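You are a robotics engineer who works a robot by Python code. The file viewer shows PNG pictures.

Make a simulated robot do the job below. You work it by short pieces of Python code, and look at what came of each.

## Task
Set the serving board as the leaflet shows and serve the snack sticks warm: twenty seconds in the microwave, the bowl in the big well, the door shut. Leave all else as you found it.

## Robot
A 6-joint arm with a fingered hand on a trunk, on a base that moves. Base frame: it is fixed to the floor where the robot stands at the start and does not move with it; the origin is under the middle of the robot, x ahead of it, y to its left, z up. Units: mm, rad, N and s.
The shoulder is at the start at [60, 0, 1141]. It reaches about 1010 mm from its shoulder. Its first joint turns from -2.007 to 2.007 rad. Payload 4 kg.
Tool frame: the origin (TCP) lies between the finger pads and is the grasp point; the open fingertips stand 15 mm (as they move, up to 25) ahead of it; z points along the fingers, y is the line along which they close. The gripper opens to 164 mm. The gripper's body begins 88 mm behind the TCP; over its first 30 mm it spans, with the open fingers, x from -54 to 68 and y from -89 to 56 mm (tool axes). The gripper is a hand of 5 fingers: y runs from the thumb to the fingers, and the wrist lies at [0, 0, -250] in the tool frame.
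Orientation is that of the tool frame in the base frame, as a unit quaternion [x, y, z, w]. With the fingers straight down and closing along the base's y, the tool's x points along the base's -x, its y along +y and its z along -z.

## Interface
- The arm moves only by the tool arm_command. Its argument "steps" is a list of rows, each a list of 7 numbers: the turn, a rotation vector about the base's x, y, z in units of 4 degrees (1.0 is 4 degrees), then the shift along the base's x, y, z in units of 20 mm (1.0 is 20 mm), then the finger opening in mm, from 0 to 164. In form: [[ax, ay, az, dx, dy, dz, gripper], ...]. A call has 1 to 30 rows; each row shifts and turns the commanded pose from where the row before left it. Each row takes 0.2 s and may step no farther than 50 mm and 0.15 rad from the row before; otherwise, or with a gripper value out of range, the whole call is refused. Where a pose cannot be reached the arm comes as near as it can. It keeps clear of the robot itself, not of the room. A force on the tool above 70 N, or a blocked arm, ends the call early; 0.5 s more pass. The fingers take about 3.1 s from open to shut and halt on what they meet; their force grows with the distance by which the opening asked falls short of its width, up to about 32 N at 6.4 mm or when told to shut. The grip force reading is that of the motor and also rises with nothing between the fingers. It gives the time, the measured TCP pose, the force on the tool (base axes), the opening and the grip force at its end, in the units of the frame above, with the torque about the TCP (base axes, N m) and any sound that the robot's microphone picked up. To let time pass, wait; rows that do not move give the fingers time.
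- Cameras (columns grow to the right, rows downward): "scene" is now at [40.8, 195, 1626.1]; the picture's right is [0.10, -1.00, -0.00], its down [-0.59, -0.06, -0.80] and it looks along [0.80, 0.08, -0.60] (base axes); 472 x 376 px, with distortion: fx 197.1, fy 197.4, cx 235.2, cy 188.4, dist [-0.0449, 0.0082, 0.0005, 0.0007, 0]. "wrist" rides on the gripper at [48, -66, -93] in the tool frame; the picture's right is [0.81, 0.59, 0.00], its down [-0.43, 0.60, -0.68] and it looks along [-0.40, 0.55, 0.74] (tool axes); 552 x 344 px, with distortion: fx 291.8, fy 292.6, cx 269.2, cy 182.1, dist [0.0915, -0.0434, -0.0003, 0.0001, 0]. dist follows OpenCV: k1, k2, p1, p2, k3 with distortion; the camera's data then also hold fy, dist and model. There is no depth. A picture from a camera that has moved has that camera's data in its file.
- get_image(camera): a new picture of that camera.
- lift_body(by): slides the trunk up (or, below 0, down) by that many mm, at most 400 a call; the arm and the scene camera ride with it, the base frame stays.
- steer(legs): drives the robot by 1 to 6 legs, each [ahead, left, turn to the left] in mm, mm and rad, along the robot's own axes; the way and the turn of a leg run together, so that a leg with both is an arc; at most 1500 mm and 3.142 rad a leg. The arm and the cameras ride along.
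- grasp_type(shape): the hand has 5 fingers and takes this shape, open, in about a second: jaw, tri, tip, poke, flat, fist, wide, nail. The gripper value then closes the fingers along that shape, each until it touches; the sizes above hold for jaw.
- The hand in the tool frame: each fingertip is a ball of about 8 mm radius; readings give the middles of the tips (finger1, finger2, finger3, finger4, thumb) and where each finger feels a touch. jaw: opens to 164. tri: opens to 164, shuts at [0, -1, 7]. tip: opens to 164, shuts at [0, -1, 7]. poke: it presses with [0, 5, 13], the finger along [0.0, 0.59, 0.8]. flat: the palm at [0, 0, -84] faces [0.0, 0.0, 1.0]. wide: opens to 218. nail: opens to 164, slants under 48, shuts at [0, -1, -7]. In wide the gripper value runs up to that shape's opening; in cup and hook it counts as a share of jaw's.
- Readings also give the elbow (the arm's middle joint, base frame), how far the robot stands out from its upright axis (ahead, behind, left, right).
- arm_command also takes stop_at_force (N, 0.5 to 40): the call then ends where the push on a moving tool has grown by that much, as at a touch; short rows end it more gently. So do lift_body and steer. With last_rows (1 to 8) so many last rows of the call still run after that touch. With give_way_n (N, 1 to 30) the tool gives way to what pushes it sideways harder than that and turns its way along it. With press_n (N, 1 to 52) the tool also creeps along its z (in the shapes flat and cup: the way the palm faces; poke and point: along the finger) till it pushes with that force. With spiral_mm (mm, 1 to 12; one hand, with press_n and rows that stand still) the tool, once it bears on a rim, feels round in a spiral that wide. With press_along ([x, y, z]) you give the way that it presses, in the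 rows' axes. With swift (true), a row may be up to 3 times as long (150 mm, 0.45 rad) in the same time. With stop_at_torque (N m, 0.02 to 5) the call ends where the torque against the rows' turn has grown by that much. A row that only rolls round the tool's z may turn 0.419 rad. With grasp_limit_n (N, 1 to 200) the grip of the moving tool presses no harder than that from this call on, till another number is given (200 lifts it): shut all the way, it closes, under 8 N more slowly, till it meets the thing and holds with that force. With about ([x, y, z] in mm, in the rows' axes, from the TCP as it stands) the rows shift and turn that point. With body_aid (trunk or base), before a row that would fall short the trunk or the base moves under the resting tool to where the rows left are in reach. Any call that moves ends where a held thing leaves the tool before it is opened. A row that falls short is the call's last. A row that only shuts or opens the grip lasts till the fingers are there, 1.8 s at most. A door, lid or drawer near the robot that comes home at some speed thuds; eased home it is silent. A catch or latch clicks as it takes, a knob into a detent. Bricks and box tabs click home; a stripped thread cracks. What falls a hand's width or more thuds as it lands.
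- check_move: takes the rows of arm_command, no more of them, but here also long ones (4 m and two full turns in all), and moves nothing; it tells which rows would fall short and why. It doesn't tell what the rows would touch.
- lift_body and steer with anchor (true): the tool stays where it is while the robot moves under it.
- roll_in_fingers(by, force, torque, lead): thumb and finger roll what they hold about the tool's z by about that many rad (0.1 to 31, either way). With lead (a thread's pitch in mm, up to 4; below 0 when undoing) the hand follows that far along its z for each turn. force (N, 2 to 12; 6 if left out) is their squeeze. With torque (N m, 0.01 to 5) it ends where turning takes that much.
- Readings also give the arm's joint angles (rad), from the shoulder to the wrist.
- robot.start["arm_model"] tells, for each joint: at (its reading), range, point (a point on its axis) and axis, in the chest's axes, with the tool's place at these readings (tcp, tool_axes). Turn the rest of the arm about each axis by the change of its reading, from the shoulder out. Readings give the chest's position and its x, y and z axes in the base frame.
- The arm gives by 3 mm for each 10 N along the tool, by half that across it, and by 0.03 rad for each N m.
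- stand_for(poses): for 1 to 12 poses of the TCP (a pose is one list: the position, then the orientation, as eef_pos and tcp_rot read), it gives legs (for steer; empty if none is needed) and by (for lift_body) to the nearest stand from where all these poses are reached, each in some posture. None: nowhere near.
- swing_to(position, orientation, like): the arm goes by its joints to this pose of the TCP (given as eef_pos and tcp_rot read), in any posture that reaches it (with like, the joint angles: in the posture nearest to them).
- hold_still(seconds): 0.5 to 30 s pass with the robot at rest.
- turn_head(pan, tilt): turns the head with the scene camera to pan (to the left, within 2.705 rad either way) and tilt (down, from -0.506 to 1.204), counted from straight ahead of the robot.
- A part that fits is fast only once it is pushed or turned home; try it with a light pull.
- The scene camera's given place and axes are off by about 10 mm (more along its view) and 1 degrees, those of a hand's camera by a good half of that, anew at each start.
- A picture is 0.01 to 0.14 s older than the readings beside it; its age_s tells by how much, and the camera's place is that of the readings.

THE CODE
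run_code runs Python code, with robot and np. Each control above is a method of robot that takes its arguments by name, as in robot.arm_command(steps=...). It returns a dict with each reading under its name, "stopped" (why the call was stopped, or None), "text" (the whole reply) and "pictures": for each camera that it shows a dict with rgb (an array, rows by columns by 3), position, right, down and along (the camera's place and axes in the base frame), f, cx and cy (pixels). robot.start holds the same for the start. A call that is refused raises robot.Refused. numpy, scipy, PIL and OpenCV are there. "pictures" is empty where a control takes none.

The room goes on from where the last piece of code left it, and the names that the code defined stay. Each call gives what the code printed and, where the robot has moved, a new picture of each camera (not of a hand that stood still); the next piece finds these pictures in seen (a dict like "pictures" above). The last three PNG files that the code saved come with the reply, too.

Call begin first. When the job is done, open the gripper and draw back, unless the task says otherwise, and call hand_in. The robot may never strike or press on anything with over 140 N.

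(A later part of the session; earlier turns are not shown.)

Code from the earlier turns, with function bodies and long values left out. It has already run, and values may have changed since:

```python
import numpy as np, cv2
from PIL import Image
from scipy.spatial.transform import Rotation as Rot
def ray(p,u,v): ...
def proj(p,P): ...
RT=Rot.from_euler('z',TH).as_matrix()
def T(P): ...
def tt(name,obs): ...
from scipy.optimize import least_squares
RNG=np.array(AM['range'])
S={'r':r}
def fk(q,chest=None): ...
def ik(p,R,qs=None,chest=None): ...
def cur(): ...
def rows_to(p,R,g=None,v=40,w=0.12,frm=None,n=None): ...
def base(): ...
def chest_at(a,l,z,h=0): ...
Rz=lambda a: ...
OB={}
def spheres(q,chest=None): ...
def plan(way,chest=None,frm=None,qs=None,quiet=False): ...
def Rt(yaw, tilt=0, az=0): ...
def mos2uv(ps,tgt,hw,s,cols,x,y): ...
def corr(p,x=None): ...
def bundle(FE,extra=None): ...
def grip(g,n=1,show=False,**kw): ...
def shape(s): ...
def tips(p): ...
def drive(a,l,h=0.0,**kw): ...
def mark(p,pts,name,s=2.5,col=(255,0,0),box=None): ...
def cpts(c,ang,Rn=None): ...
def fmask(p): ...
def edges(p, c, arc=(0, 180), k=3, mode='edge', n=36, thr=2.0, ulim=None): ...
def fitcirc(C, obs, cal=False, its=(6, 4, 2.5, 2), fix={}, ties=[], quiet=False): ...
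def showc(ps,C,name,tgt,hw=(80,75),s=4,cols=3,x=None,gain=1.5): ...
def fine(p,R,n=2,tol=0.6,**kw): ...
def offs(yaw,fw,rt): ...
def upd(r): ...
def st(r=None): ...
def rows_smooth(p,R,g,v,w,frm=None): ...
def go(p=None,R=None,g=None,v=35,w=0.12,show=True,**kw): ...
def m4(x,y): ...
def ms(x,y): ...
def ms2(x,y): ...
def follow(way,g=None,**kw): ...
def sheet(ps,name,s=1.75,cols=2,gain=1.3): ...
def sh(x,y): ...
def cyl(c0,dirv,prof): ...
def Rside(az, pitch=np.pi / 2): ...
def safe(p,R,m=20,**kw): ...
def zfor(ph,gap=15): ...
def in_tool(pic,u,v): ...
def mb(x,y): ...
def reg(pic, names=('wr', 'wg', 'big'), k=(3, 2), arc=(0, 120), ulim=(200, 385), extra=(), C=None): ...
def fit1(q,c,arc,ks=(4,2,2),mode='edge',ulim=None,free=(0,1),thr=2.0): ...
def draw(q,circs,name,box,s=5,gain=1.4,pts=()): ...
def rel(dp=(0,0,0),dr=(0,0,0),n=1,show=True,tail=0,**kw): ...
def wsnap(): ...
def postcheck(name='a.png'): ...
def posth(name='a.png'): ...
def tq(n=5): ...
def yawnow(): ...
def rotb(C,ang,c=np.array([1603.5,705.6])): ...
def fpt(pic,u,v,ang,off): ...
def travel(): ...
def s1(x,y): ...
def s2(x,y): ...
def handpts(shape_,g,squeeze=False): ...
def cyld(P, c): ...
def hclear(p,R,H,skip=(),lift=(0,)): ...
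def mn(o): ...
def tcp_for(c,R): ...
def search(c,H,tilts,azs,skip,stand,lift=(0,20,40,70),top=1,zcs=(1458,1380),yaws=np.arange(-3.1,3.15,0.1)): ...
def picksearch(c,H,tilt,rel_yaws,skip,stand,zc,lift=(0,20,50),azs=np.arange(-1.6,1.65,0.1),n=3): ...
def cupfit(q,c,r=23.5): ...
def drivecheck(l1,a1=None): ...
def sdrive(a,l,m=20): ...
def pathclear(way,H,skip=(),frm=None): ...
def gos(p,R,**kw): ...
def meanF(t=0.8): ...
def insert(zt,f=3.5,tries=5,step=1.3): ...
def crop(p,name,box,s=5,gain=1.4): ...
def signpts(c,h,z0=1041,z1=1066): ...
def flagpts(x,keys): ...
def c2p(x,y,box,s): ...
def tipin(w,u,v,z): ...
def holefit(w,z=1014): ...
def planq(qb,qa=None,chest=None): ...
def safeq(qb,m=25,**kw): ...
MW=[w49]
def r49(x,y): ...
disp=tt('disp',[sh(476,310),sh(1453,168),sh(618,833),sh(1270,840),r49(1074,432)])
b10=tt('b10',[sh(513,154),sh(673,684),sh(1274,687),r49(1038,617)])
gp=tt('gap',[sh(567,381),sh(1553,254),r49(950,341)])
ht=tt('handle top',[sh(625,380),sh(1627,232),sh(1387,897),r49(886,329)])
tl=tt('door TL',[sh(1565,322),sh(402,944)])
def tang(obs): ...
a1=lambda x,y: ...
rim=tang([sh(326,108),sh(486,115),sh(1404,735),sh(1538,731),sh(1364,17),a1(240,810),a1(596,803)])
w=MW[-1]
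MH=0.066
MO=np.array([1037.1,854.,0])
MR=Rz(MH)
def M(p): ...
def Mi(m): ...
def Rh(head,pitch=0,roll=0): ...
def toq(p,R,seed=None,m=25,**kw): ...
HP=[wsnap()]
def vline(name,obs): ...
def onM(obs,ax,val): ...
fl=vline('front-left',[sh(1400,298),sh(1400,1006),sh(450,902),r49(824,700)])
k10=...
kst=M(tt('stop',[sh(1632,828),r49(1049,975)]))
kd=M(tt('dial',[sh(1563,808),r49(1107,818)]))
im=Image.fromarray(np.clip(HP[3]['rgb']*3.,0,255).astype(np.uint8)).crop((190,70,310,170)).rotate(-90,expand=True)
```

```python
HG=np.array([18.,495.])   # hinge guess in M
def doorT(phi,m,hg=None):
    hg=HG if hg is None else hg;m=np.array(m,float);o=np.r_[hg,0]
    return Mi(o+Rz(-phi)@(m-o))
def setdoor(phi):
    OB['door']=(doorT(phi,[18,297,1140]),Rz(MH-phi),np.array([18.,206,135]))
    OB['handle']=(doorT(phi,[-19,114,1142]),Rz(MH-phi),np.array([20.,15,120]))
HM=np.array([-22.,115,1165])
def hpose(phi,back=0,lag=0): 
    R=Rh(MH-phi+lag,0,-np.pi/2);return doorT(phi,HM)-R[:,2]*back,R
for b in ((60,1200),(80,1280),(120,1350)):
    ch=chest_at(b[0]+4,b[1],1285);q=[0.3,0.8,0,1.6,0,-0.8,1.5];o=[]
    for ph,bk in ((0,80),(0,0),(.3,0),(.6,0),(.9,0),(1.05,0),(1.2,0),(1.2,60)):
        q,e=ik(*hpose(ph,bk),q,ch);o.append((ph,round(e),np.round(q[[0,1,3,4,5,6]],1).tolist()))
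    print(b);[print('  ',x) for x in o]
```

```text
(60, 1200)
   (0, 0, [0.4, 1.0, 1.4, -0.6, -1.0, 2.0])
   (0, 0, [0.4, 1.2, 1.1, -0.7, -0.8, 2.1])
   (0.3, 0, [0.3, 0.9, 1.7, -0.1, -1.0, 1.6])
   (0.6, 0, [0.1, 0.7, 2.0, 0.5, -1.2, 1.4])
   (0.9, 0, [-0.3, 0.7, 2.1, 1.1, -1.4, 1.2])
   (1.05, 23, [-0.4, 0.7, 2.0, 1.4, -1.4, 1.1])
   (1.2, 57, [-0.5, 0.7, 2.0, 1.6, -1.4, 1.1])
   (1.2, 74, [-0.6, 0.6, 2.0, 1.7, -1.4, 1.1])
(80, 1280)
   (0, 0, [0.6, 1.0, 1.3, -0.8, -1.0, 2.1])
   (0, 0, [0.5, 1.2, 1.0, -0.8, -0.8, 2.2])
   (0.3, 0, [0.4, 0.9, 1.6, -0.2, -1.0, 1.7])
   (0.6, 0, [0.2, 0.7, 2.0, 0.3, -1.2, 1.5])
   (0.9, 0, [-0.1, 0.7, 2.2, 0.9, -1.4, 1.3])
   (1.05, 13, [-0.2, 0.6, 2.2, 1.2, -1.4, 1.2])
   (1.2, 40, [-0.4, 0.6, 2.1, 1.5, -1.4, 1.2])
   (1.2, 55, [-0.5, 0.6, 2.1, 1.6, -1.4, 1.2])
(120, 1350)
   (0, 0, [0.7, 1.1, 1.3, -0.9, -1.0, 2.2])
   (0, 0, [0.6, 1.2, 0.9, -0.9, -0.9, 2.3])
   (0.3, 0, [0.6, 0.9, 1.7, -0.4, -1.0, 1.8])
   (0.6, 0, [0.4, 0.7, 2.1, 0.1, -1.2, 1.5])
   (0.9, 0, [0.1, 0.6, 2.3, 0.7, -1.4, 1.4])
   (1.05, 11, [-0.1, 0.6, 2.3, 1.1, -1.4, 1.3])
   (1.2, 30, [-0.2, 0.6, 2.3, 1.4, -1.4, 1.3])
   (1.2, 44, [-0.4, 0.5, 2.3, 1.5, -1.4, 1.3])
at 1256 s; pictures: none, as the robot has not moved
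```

```python
setdoor(0)
toq([850,930,1165],Rh(0.0,0.05,0.6))
sdrive(40,1100)
shape('tri');grip(56,1,grasp_limit_n=8)
p,R=hpose(0,90)
toq(p,R,[0.3,0.9,0,1.5,-0.3,-0.9,1.7])
upd(robot.lift_body(by=-40,anchor=True))
upd(robot.steer(legs=[[70,0,0]],anchor=True));print(base(),T(S['r']['chest position']))
plan([hpose(0,90),hpose(0,0),hpose(0.25),hpose(0.5),hpose(0.5,70)])
gos(*hpose(0,45),v=10,stop_at_force=3);st()
w50=wsnap();q=corr(w50)
pts=[Mi([u,v,z]) for u,v in ((-37.5,100),(-37.5,128),(-28.5,128)) for z in range(1080,1250,10)]
draw(q,[],'a.png',(100,0,450,300),s=3.5,pts=pts)
```

```text
t=1258.7 p=[ 850.3  932.1 1163.1] z=[0.999, -0.0, -0.054] y=[0.045, 0.564, 0.825] F=[ 0.  -0.4 -0.1] M=[-0.03, -0.02, 0.04] gap=100.0 gf=0.0 q=[0.124, 0.77, 0.0, 1.861, -0.147, -1.012, -0.527]
base (array([  38.8, 1096.5]), 0.005) None 1.6
t=1268.0 p=[ 919.5  961.3 1163.4] z=[0.998, 0.064, 0.001] y=[0.064, -0.998, -0.0] F=[-0.4  0.3  1. ] M=[0.02, 0.01, 0.0] gap=55.0 gf=0.0 q=[0.262, 0.949, 0.0, 1.524, -0.408, -0.948, 1.82]
(array([ 106.8, 1099. ]), 0.003) [ 110.6 1099.9 1243.4]
plan err 0.0 [-0.15, 0.5, 0.0, 2.31, 0.61, -1.3, 1.38] {'mw': (4, 'f4'), 'table': (56, 'f3'), 'handle': (2, 'f2'), 'door': (6, 'f4')}
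t=1273.6 p=[ 962.6  965.2 1166.1] z=[0.998, 0.066, 0.001] y=[0.066, -0.998, -0.003] F=[ 0.1 -0.7  0.9] M=[0.0, 0.0, 0.01] gap=55.0 gf=0.0 q=[0.274, 0.806, 0.0, 1.663, -0.422, -0.948, 1.831]
at 1274 s; pictures: scene, wrist, a.png
```

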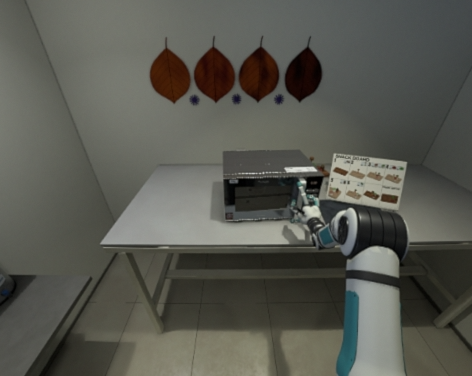

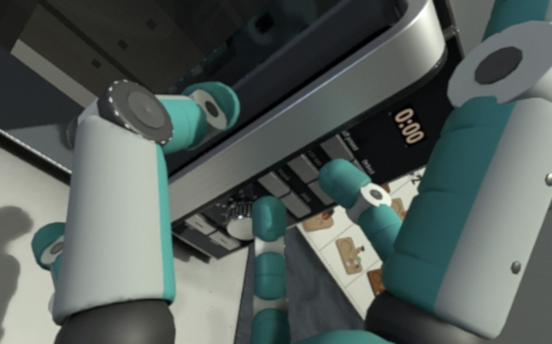

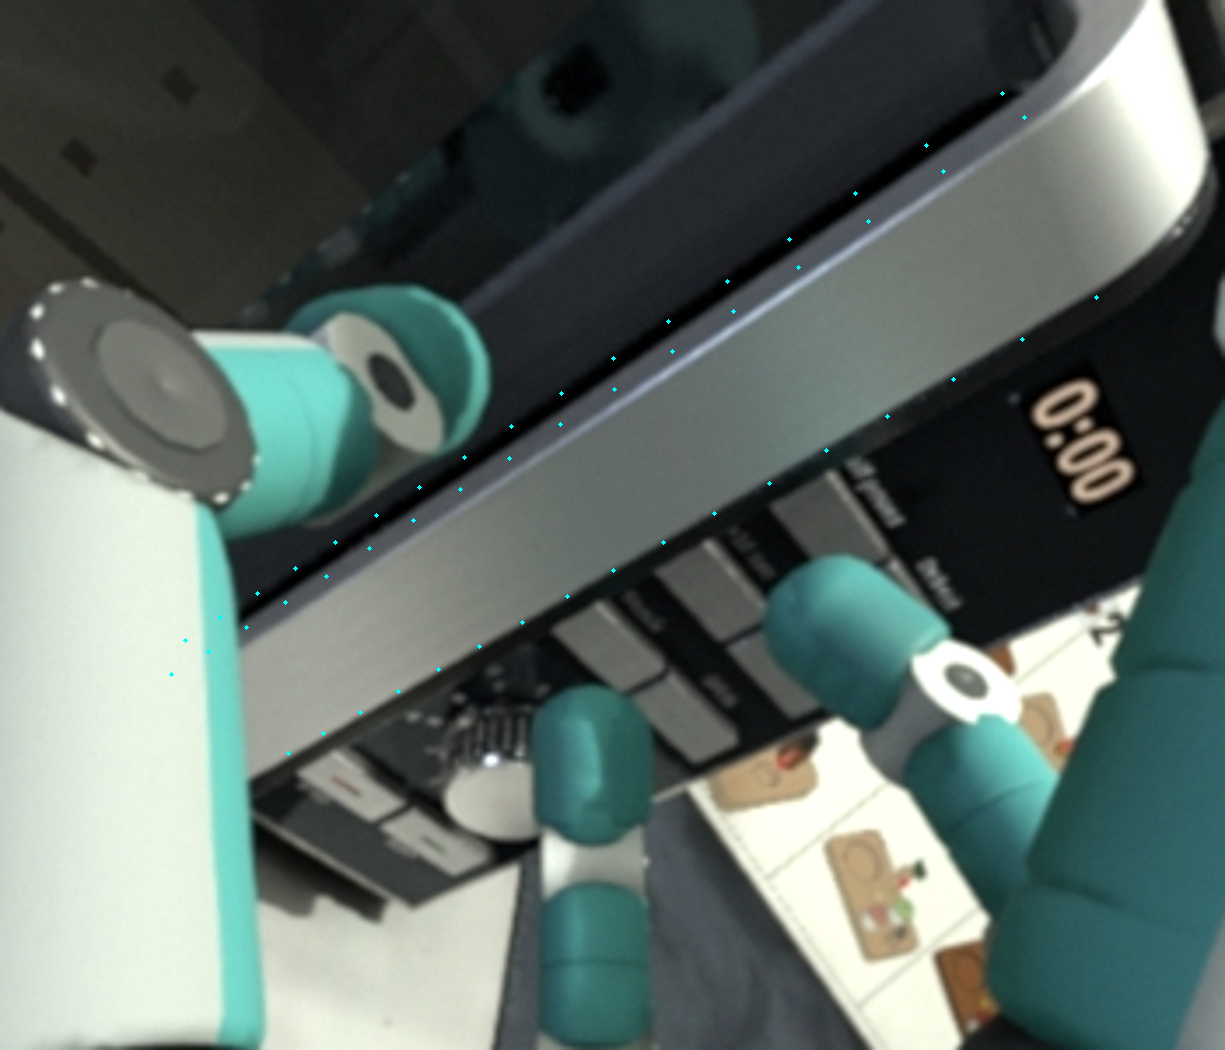

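```python
HM=np.array([-23.,113,1165])
gos(*hpose(0,0),v=5,stop_at_force=2.5);st();print(M(cur()[0]))
grip(0,3,show=True,grasp_limit_n=8)
grip(0,3,show=True,grasp_limit_n=18)
print(S['r']['fingertips'])
w51=wsnap();sheet([w51],'a.png',s=2.5,cols=1,gain=1.5)
```

```text
t=1275.9 p=[1005.9  963.2 1165.4] z=[0.998, 0.068, 0.001] y=[0.068, -0.998, -0.002] F=[-1.1 -0.1 -0.5] M=[0.02, 0.03, 0.01] gap=55.0 gf=0.1 q=[0.258, 0.895, 0.0, 1.491, -0.429, -0.866, 1.862]
[ -23.9  111.  1165.4]
t=1278.2 p=[1005.5  965.1 1165.2] z=[0.998, 0.069, 0.001] y=[0.069, -0.998, -0.0] F=[3.4 0.1 0.6] M=[0.0, -0.01, 0.01] gap=14.7 gf=8.0 q=[0.257, 0.897, 0.0, 1.487, -0.431, -0.866, 1.862]
   >> mean force: [0.81, -0.2, -0.08]
   >> touch: [-, [14.4, 16.8, -8.3], [-15.3, 17.1, -8.5], -, [-0.4, -14.1, -8.1]]
t=1279.1 p=[1006.6  964.7 1164.9] z=[0.998, 0.066, 0.001] y=[0.066, -0.998, -0.0] F=[5.3 0.2 0. ] M=[0.04, 0.02, 0.02] gap=14.0 gf=17.8 q=[0.257, 0.897, 0.0, 1.485, -0.431, -0.866, 1.862]
   >> mean force: [5.26, -0.92, 0.05]
   >> touch: [-, [12.1, 15.9, -7.0], [-11.5, 15.4, -6.8], -, [0.1, -13.9, -10.6]]
[[93.2, -30.0, 3.5], [5.6, 10.5, 4.8], [-7.2, 10.9, 3.5], [-99.2, -32.5, 0.2], [0.6, -8.8, 3.9]]
at 1279 s; pictures: scene, wrist, a.png
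```

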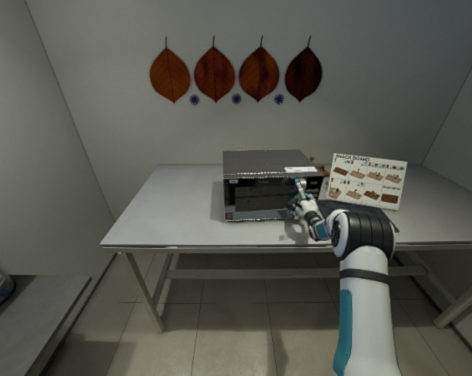

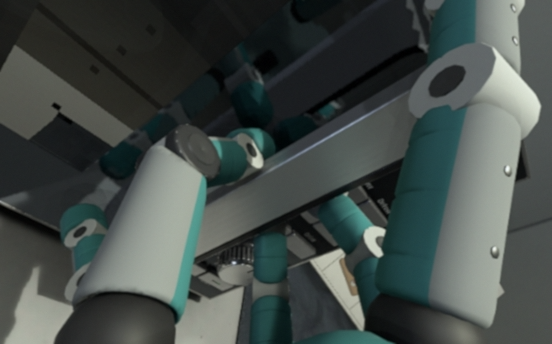

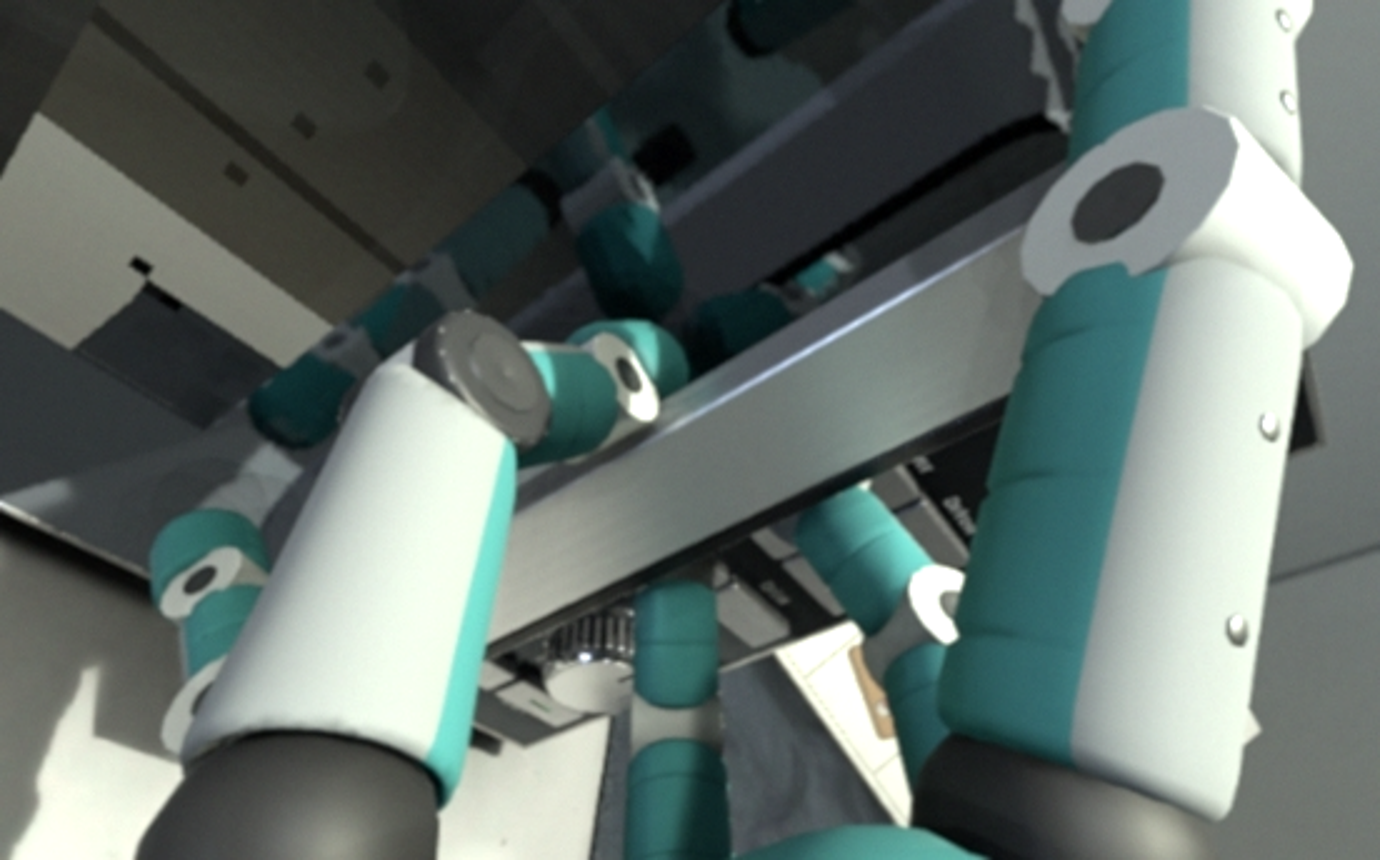

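```python
def arc(ph0,ph1,n,**kw):
    rows=[];prev=hpose(ph0)
    for ph in np.linspace(ph0,ph1,n+1)[1:]:
        nx=hpose(ph);rows+=rows_to(*nx,frm=prev,n=1);prev=nx
    r=upd(robot.arm_command(steps=rows,**kw));return r
def dstate():
    p,R=cur();m=M(p);d=m[:2]-HG;d0=HM[:2]-HG
    ph=np.arctan2(d0[1],d0[0])-np.arctan2(d[1],d[0]);ph=(ph+np.pi)%(2*np.pi)-np.pi
    F=T(S['r'].get('mean force',S['r']['wrist_force']));print('phi',round(ph,3),'rad',round(np.linalg.norm(d),1),'Ftool',R.T@F,'Mtool',np.round(R.T@T(S['r']['ft_torque']),2).tolist(),'gap',S['r']['finger_gap'],S['r']['grip_force']);return ph
dstate()
for i in range(5):
    r=arc(0.01*i,0.01*(i+1),3,stop_at_force=25);dstate()
    if r['stopped']:break
```

```text
phi 0.0 rad 384.8 Ftool [ 0.  -0.3  5.3] Mtool [0.02, -0.02, 0.04] gap 14.0 17.8
phi 0.003 rad 384.1 Ftool [0.9 0.1 9.4] Mtool [0.05, -0.01, 0.03] gap 13.9 18.2
phi 0.011 rad 384.5 Ftool [1.1 0.6 8.9] Mtool [0.01, 0.0, 0.07] gap 14.1 17.8
phi 0.027 rad 384.5 Ftool [ 0.  -0.9  6.8] Mtool [-0.01, 0.02, 0.06] gap 12.8 17.9
phi 0.038 rad 384.1 Ftool [ 1.1 -2.   4.4] Mtool [-0.01, 0.0, 0.06] gap 12.7 18.2
phi 0.046 rad 384.3 Ftool [1.7 0.4 2.7] Mtool [-0.01, 0.02, 0.13] gap 12.5 18.2
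at 1284 s; pictures: scene, wrist
```

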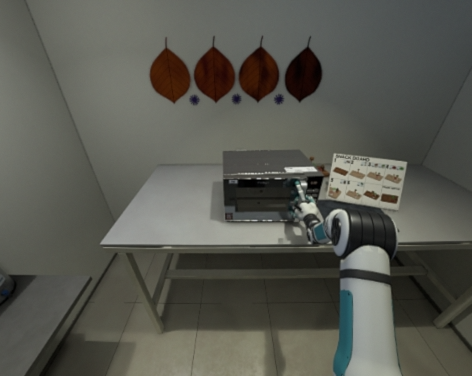

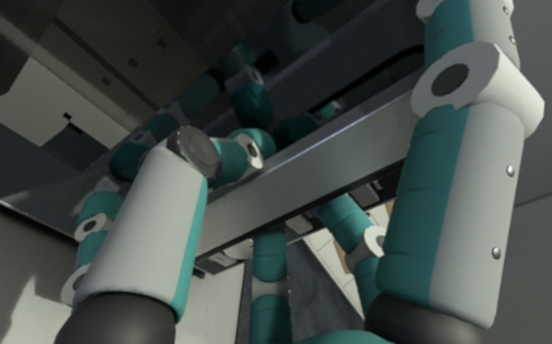

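```python
ph=0.05
for i in range(9):
    r=arc(ph,ph+0.05,4,stop_at_force=8);ph+=0.05;meanF(0.5);dstate()
    if r['stopped']:break
    F=cur()[1].T@T(S['r']['mean force'])
    if abs(F[1])>5: break
st()
```

```text
phi 0.098 rad 383.4 Ftool [ 0.1 -3.   0.8] Mtool [-0.1, 0.05, 0.05] gap 13.0 18.2
phi 0.15 rad 383.4 Ftool [ 2.3 -3.1  0.8] Mtool [-0.08, -0.02, 0.04] gap 13.6 18.4
phi 0.203 rad 383.5 Ftool [ 0.2 -4.7  0.6] Mtool [-0.08, 0.01, 0.04] gap 13.2 18.2
phi 0.25 rad 382.5 Ftool [-0.2 -4.2  0.9] Mtool [-0.13, 0.02, 0.03] gap 13.1 18.1
phi 0.302 rad 381.7 Ftool [ 1.8 -5.6  0.8] Mtool [-0.12, -0.02, 0.05] gap 12.4 17.8
t=1293.0 p=[ 894.1  989.6 1164.9] z=[0.972, -0.234, 0.001] y=[-0.234, -0.972, 0.005] F=[3.6 5.3 1.9] M=[0.05, 0.01, -0.12] gap=12.4 gf=17.8 q=[0.112, 0.668, 0.0, 1.951, 0.147, -1.056, 1.494]
   >> mean force: [3.57, 4.41, 1.81]
   >> touch: [-, [17.8, 15.7, -16.3], [-18.3, 16.2, -15.6], -, [0.0, -15.2, -14.8]]
at 1293 s; pictures: scene, wrist
```

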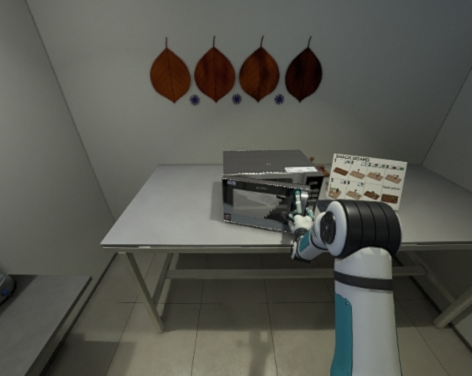

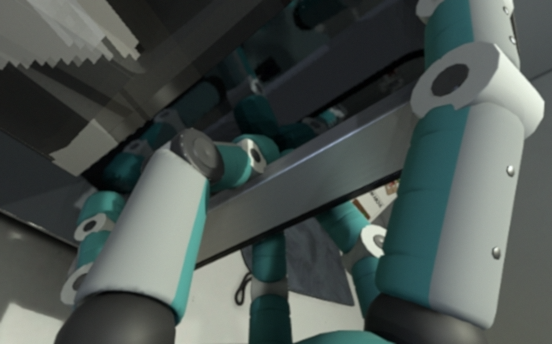

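```python
old=hpose(0.3);HG=np.array([33.,495.]);new=hpose(0.3);print(new[0]-old[0])
rel(new[0]-old[0],n=3,tail=3,show=False);dstate()
ph=0.3
for i in range(5):
    r=arc(ph,ph+0.05,4,stop_at_force=8);ph+=0.05;meanF(0.5);dstate()
    if r['stopped']:break
    F=cur()[1].T@T(S['r']['mean force'])
    if abs(F[1])>5: break
st()
```

```text
[0.4 4.5 0. ]
phi 0.3 rad 388.8 Ftool [ 0.1 -1.9  0.4] Mtool [-0.04, -0.02, 0.01] gap 10.9 18.1
phi 0.35 rad 387.2 Ftool [ 0.9  0.2 -0.3] Mtool [-0.01, -0.04, 0.06] gap 10.0 17.8
phi 0.402 rad 387.4 Ftool [ 0.8  0.6 -0.2] Mtool [0.0, -0.06, 0.06] gap 10.0 17.9
phi 0.449 rad 387.6 Ftool [-0.   0.5  0. ] Mtool [-0.02, 0.02, 0.04] gap 9.9 18.1
phi 0.5 rad 387.9 Ftool [ 0.1  3.5 -0.4] Mtool [0.02, 0.03, 0.08] gap 8.4 18.5
phi 0.551 rad 387.3 Ftool [ 2.8  2.5 -0.5] Mtool [-0.0, -0.05, 0.04] gap 8.0 17.3
t=1303.7 p=[ 808.9 1037.4 1163.4] z=[0.885, -0.466, -0.0] y=[-0.466, -0.885, 0.0] F=[-1.9 -2.4  2.3] M=[0.05, 0.03, 0.0] gap=8.0 gf=17.3 q=[-0.126, 0.572, 0.0, 2.155, 0.654, -1.236, 1.326]
   >> mean force: [-2.07, -1.43, 2.82]
   >> touch: [-, [17.3, 18.0, -17.9], [-17.7, 18.4, -17.9], -, [0.6, -12.8, -18.0]]
at 1304 s; pictures: scene, wrist
```

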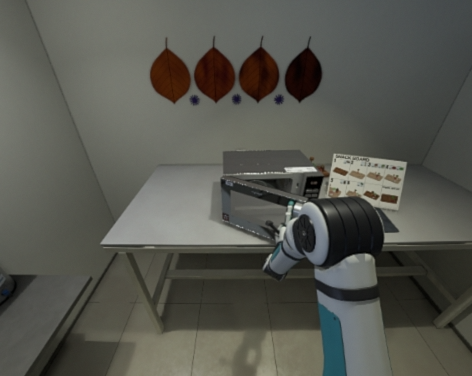

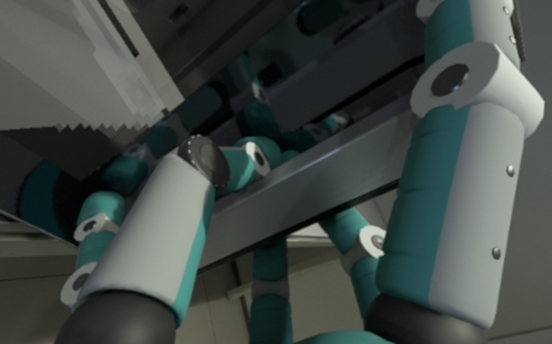

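```python
HG=np.array([30.,495.])
grip(0,1,grasp_limit_n=5);grip(30,1);grip(56,2,show=True)
p,R=cur()
gos(p-R[:,2]*55,R,v=8,stop_at_force=3);st()
w52=wsnap();meanF(2);w53=wsnap()
pts=[doorT(0.563,[u,v,z]) for u,v in ((-37.5,101),(-37.5,128),(-29.5,128)) for z in range(1080,1250,10)]
draw(corr(w53),[],'a.png',(100,0,450,300),s=3.5,pts=pts)
print(np.abs(w52['rgb'].astype(float)-w53['rgb']).mean())
```

```text
t=1308.2 p=[ 808.8 1037.2 1163.4] z=[0.884, -0.467, -0.002] y=[-0.467, -0.884, 0.002] F=[-0.6  0.5  0.3] M=[0.02, 0.01, 0.03] gap=55.3 gf=0.0 q=[-0.124, 0.571, 0.0, 2.157, 0.653, -1.236, 1.325]
   >> mean force: [-0.11, 0.08, -0.09]
t=1310.8 p=[ 760.8 1063.1 1163.9] z=[0.884, -0.467, -0.002] y=[-0.467, -0.884, 0.002] F=[ 0.4  0.3 -2. ] M=[-0.01, -0.0, 0.0] gap=55.3 gf=0.0 q=[-0.208, 0.511, 0.0, 2.286, 0.724, -1.307, 1.346]
3.4746253932142457
at 1313 s; pictures: scene, wrist, a.png
```

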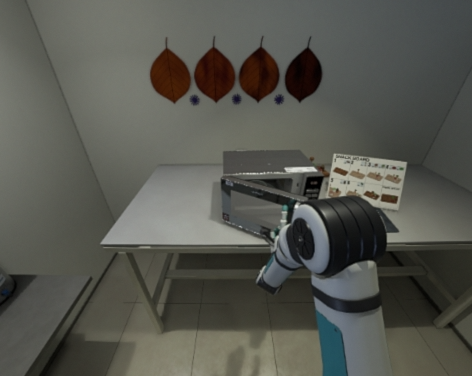

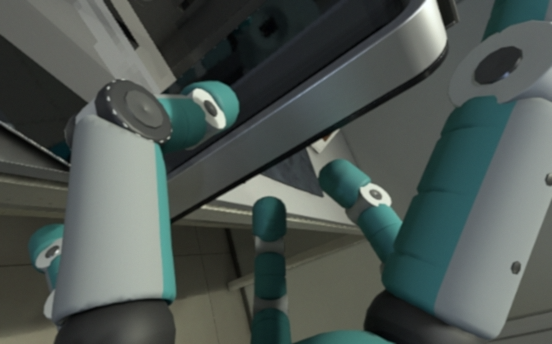

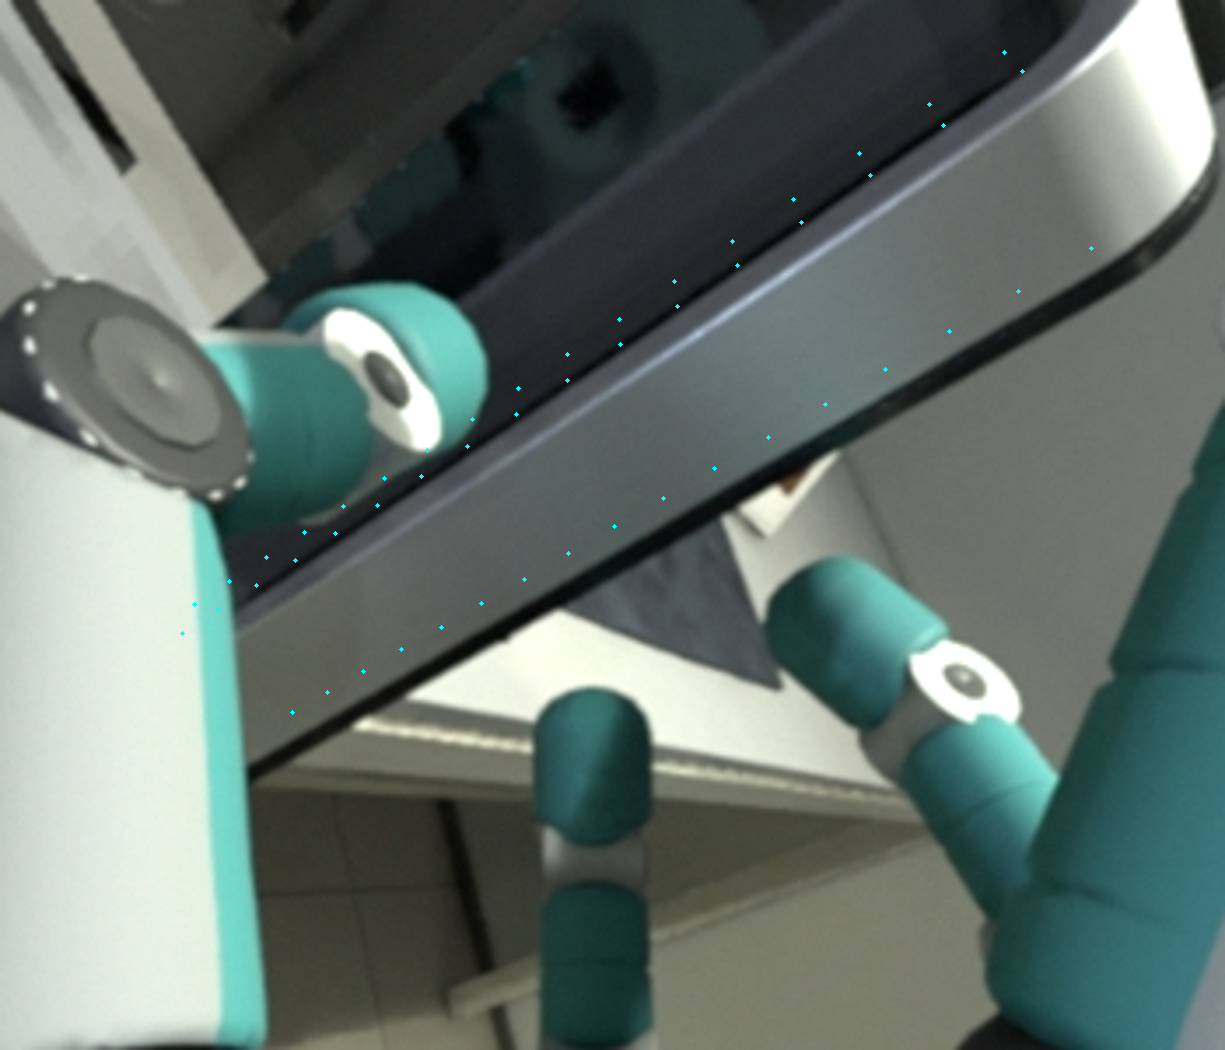

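```python
setdoor(0.58)
upd(robot.lift_body(by=195))
shape('jaw');grip(8,3)
RV=Rt(0.63)
p=doorT(0.58,[90,140,1330]);print(p)
q,e=ik(p,RV,[0,0.8,0,1.1,0,1.2,-0.6]);print(np.round(q,2),e,planq(q))
qa=np.array(S['r']['joint angles']);qm=(qa+q)/2;qm[4]=0;qm[5]=-0.35
qm2=qm.copy();qm2[5]=0.35
print(planq(qm),planq(qm2,qm),planq(q,qm2),fk(qm)[0],fk(qm2)[0])
```

```text
[ 912.1 1011.3 1330. ]
[ 0.1  1.   0.   0.7  0.   1.4 -0.8] 15.481661169984292 {'mw': (16, 'f1'), 'handle': (44, 'f2'), 'door': (-12, 'f3')}
{'mw': (62, 'f4'), 'handle': (62, 'f3'), 'door': (36, 'f3')} {'mw': (20, 'f4'), 'handle': (46, 'f3'), 'door': (-30, 'f3')} {'mw': (62, 'f2'), 'handle': (46, 'f3'), 'door': (-29, 'f3')} [1020.7 1139.7 1364.9] [ 914.4 1134.7 1230.5]
at 1321 s; pictures: scene, wrist
```

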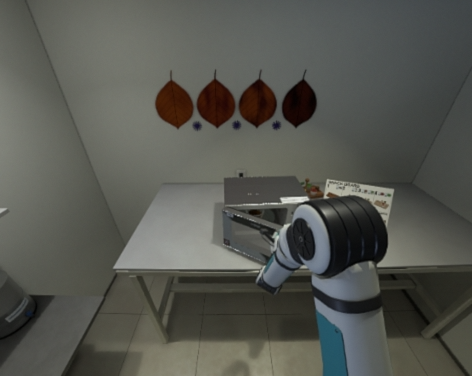

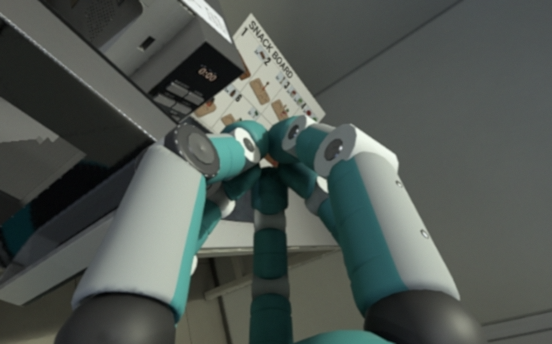

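```python
def inpl(p,pitch,roll,chest=None):
    ch=chest or (np.array(S['r']['chest position']),np.array(S['r']['chest axes']).T)
    s=T(ch[0]+ch[1]@[58.7,0,0]);h=np.arctan2(p[1]-s[1],p[0]-s[0]);R=Rh(h,pitch,roll)
    best=None
    for q6 in (-0.6,0.6):
        q=np.array([-h,0.8,0,1.4,0,q6,-roll])
        def f(x):
            qq=q.copy();qq[[0,1,3,5]]=x;pp,RR,_=fk(qq,chest);return np.r_[pp-p,300*(RR[:,2]-R[:,2])]
        s_=least_squares(f,q[[0,1,3,5]],bounds=(RNG[[0,1,3,5],0],RNG[[0,1,3,5],1]));q[[0,1,3,5]]=s_.x
        if best is None or s_.cost<best[1]:best=(q,s_.cost)
    return best[0],np.sqrt(2*best[1])
def followq(qs,m=25,v=42,w=0.125,dry=False):
    qa=np.array(S['r']['joint angles']);W={};path=[qa]
    for qb in qs:
        for k,x in planq(qb,qa).items():
            if k not in W or x[0]<W[k][0]:W[k]=x
        path+=[qa+(qb-qa)*t for t in np.linspace(0,1,13)[1:]];qa=qb
    if dry or any(x[0]<m for x in W.values()):
        print(W)
        if dry: return
        raise RuntimeError('unsafe')
    P=[fk(q)[:2] for q in path];s=np.r_[0,np.cumsum([max(np.linalg.norm(b[0]-a[0])/v,Rot.from_matrix(b[1]@a[1].T).magnitude()/w,np.abs(qb-qa).max()/0.2) for a,b,qa,qb in zip(P,P[1:],path,path[1:])])]
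    n=int(np.ceil(s[-1]))+2;wts=np.array([min(1,(i+1)/3,(n-i)/3) for i in range(n)]);ss=np.cumsum(wts)/wts.sum()*s[-1]
    path=np.array(path);rows=[];prev=P[0]
    for x in ss:
        nx=fk(np.array([np.interp(x,s,path[:,j]) for j in range(7)]))[:2];rows+=rows_to(*nx,frm=prev,n=1);prev=nx
    for i in range(0,len(rows),30):
        r=upd(robot.arm_command(steps=rows[i:i+30]))
        if r['stopped']: raise RuntimeError(r['stopped'])
    st()
pv=np.array([860,1030,1345.]);qs=[]
for pit in (0,0.4,0.8,1.1,1.35):
    q,e=inpl(pv,pit,0.0 if pit else -0.6);qs.append(q);print(np.round(q,2),round(e,1))
followq(qs)
upd(robot.steer(legs=[[110,0,0]],anchor=True));print(base());st()
```

```text
[ 0.1  0.6  0.   2.1  0.  -1.1  0.6] 0.1
[ 0.1  0.5  0.   2.   0.  -0.5 -0. ] 0.0
[ 0.1  0.4  0.   1.8  0.   0.1 -0. ] 0.2
[ 0.1  0.5  0.   1.6  0.   0.6 -0. ] 0.2
[ 0.1  0.7  0.   1.3  0.   1.  -0. ] 0.3
t=1326.3 p=[ 860.  1029.6 1344. ] z=[0.217, -0.021, -0.976] y=[0.971, -0.094, 0.218] F=[-0.4  0.7 -0.4] M=[0.0, -0.01, 0.01] gap=8.5 gf=0.1 q=[0.103, 0.656, 0.0, 1.271, 0.002, 0.991, -0.005]
(array([ 218.8, 1096.3]), -0.001)
t=1329.2 p=[ 859.5 1029.4 1343.8] z=[0.221, -0.022, -0.975] y=[0.97, -0.097, 0.222] F=[-0.5  0.5  0. ] M=[-0.02, -0.02, 0.03] gap=8.5 gf=0.1 q=[0.126, 0.354, 0.0, 1.733, 0.007, 0.829, -0.031]
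at 1329 s; pictures: scene, wrist
```

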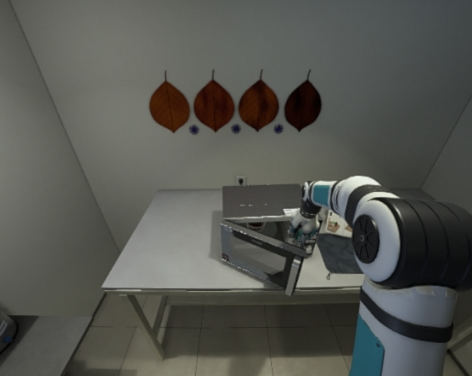

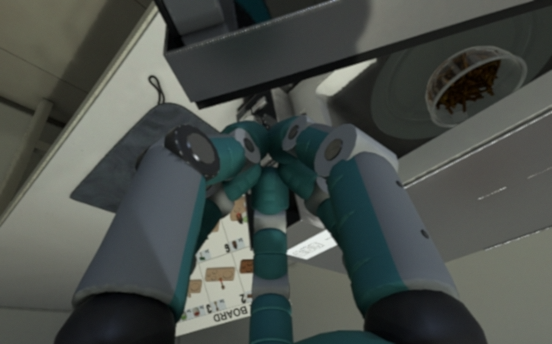

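```python
w54=wsnap()
pts=[doorT(0.58,[u,v,1272]) for u in (1,30) for v in range(93,500,20)]+[Mi([38,v,1272]) for v in range(93,500,20)]
draw(corr(w54),[[*rim]],'a.png',(100,0,552,220),s=4,pts=pts)
RV=Rt(0.0,0.05,0)
safe(doorT(0.58,[95,140,1320]),RV,v=15,m=15)
```

```text
t=1331.2 p=[ 917.8 1008.6 1319.3] z=[0.05, -0.002, -0.999] y=[0.999, 0.002, 0.05] F=[ 0.5  0.3 -0.1] M=[0.03, 0.02, 0.01] gap=8.5 gf=0.0 q=[0.147, 0.649, 0.0, 1.326, 0.007, 1.114, -0.15]
at 1331 s; pictures: scene, wrist, a.png
```

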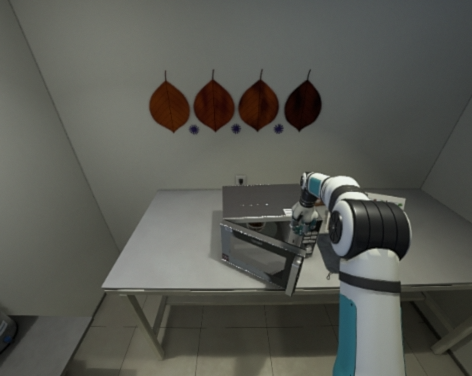

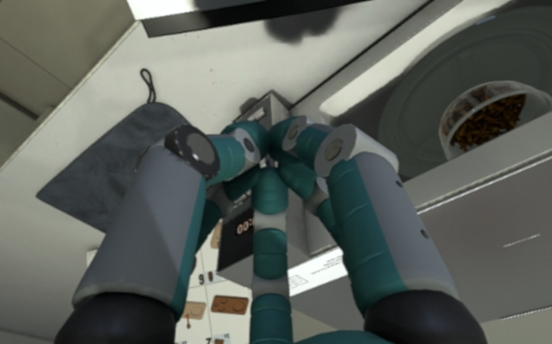

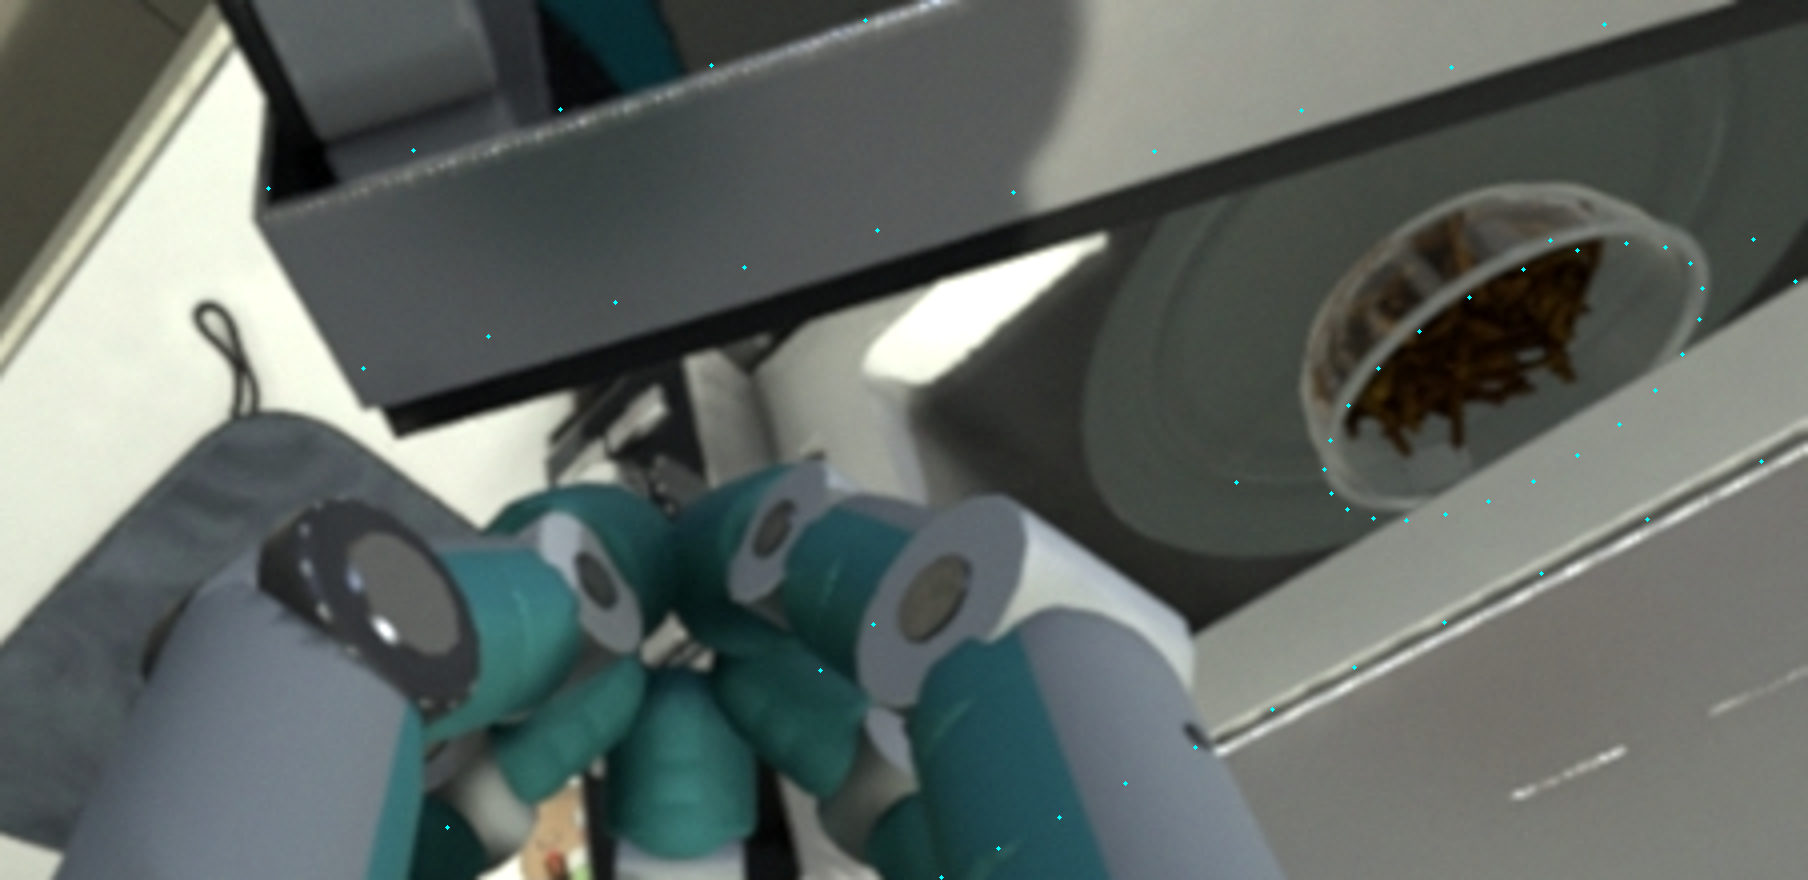

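```python
def pushway(ph0,ph1,u,v=140,z=1262,n=None):
    n=n or int(np.ceil(abs(ph1-ph0)/0.05))
    return [(doorT(ph,[u,v,z]),RV) for ph in np.linspace(ph0,ph1,n+1)[1:]]
gos(doorT(0.49,[68,140,1262]),RV,v=8,stop_at_force=3)
way=pushway(0.49,1.6,68)
OBd={k:OB.pop(k) for k in ('door','handle')};plan(way);OB.update(OBd)
r=follow(way[:6],stop_at_force=5);print(meanF(0.5))
if not r['stopped']: r=follow(way[6:],stop_at_force=5);print(meanF(0.5))
```

```text
plan err 0.0 [-0.47, 0.24, 0.0, 2.11, -0.03, 0.74, 0.5] {'mw': (76, 'f1')}
t=1338.5 p=[ 829.2 1058.1 1262.8] z=[0.05, -0.002, -0.999] y=[0.999, 0.002, 0.05] F=[ 0.2 -0.3  0.4] M=[0.0, 0.0, -0.01] gap=8.7 gf=0.1 q=[0.079, 0.478, 0.0, 1.759, 0.002, 0.853, -0.08]
[ 0.3  0.1 -0.4]
t=1351.5 p=[ 683.4 1295.9 1259. ] z=[0.05, 0.003, -0.999] y=[0.999, 0.001, 0.05] F=[ 0.2  0.6 -0.1] M=[-0.01, 0.03, 0.01] gap=8.8 gf=0.1 q=[-0.459, 0.251, 0.0, 2.11, -0.026, 0.735, 0.478]
[-0.1 -0.4  0.2]
at 1352 s; pictures: scene, wrist
```

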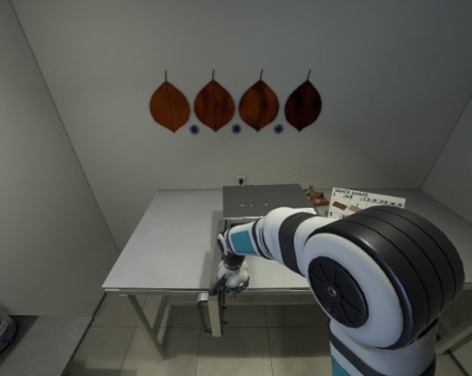

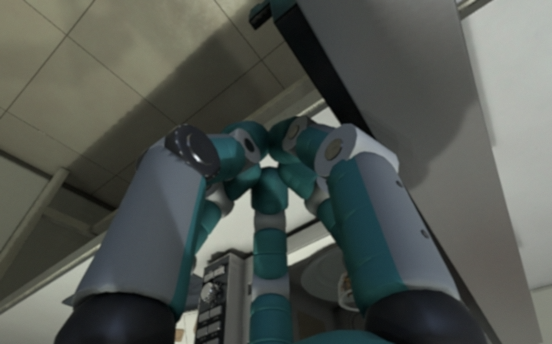

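```python
setdoor(1.58)
gos([740,1190,1262],RV,v=15)
safe([830,1150,1230],RV,v=15,show=False)
grip(150,1)
CV=[]
safe([900,1150,1200],Rh(0.066,1.2,0.63),v=15);CV.append(wsnap())
safe([960,1080,1180],Rh(-0.02,1.15,0.63),v=15,m=15);CV.append(wsnap())
safe([940,1180,1110],Rh(0.12,1.2,0.63),v=15,m=15);CV.append(wsnap())
qs=[inpl(np.array([930,1150,1150.]),pit,0.63)[0] for pit in (1.1,0.8,0.5)]
followq(qs,m=15);CV.append(wsnap())
sheet(CV,'b.png',s=1.75,gain=1.6)
```

```text
t=1362.3 p=[ 900.1 1149.7 1199.5] z=[0.358, 0.022, -0.934] y=[0.717, 0.634, 0.29] F=[0.4 0.2 0.9] M=[-0.01, 0.02, -0.01] gap=150.4 gf=0.1 q=[-0.08, 0.595, 0.0, 1.805, -0.019, 0.374, -0.593]
plan err 0.0 [0.03, 0.75, 0.0, 1.61, 0.02, 0.36, -0.66] {'mw': (-29, 'f2'), 'table': (149, 'f0'), 'door': (123, 'f1')}
Traceback (most recent call last):
  File "code180", line 7, in <module>
    safe([960,1080,1180],Rh(-0.02,1.15,0.63),v=15,m=15);CV.append(wsnap())
    ~~~~^^^^^^^^^^^^^^^^^^^^^^^^^^^^^^^^^^^^^^^^^^^^^^^
  File "code63", line 4, in safe
    if e>2 or c<m: plan([(p,R)]);raise RuntimeError('unsafe move %s'%np.array(p))
                                 ^^^^^^^^^^^^^^^^^^^^^^^^^^^^^^^^^^^^^^^^^^^^^^^^
RuntimeError: unsafe move [ 960 1080 1180]
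at 1362 s; pictures: scene, wrist
```

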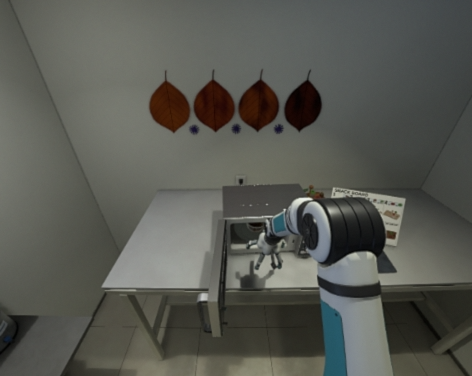

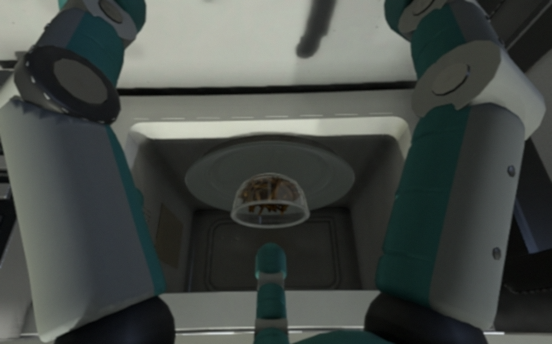

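```python
MWBOX=OB['mw']
OB['mw']=(Mi([208,251,1133]),MR,np.array([171.,255,143]))
OB['panel']=(Mi([12,45,1140]),MR,np.array([28.,48,135]))
safe([925,1080,1180],Rh(-0.02,1.15,0.63),v=15,m=15,show=False);CV.append(wsnap())
safe([930,1190,1110],Rh(0.14,1.2,0.63),v=15,m=15,show=False);CV.append(wsnap())
qs=[inpl(np.array([930,1150,1170.]),pit,0.63)[0] for pit in (1.1,0.85)]
followq(qs,m=15);CV.append(wsnap())
sheet(CV,'b.png',s=1.75,gain=1.8)
```

```text
t=1368.9 p=[ 928.4 1150.8 1169.4] z=[0.66, 0.053, -0.75] y=[0.555, 0.638, 0.534] F=[-0.7 -0.2 -0.2] M=[-0.01, -0.01, 0.02] gap=150.4 gf=0.0 q=[-0.075, 0.672, 0.0, 1.948, -0.016, -0.202, -0.62]
at 1369 s; pictures: scene, wrist, b.png
```

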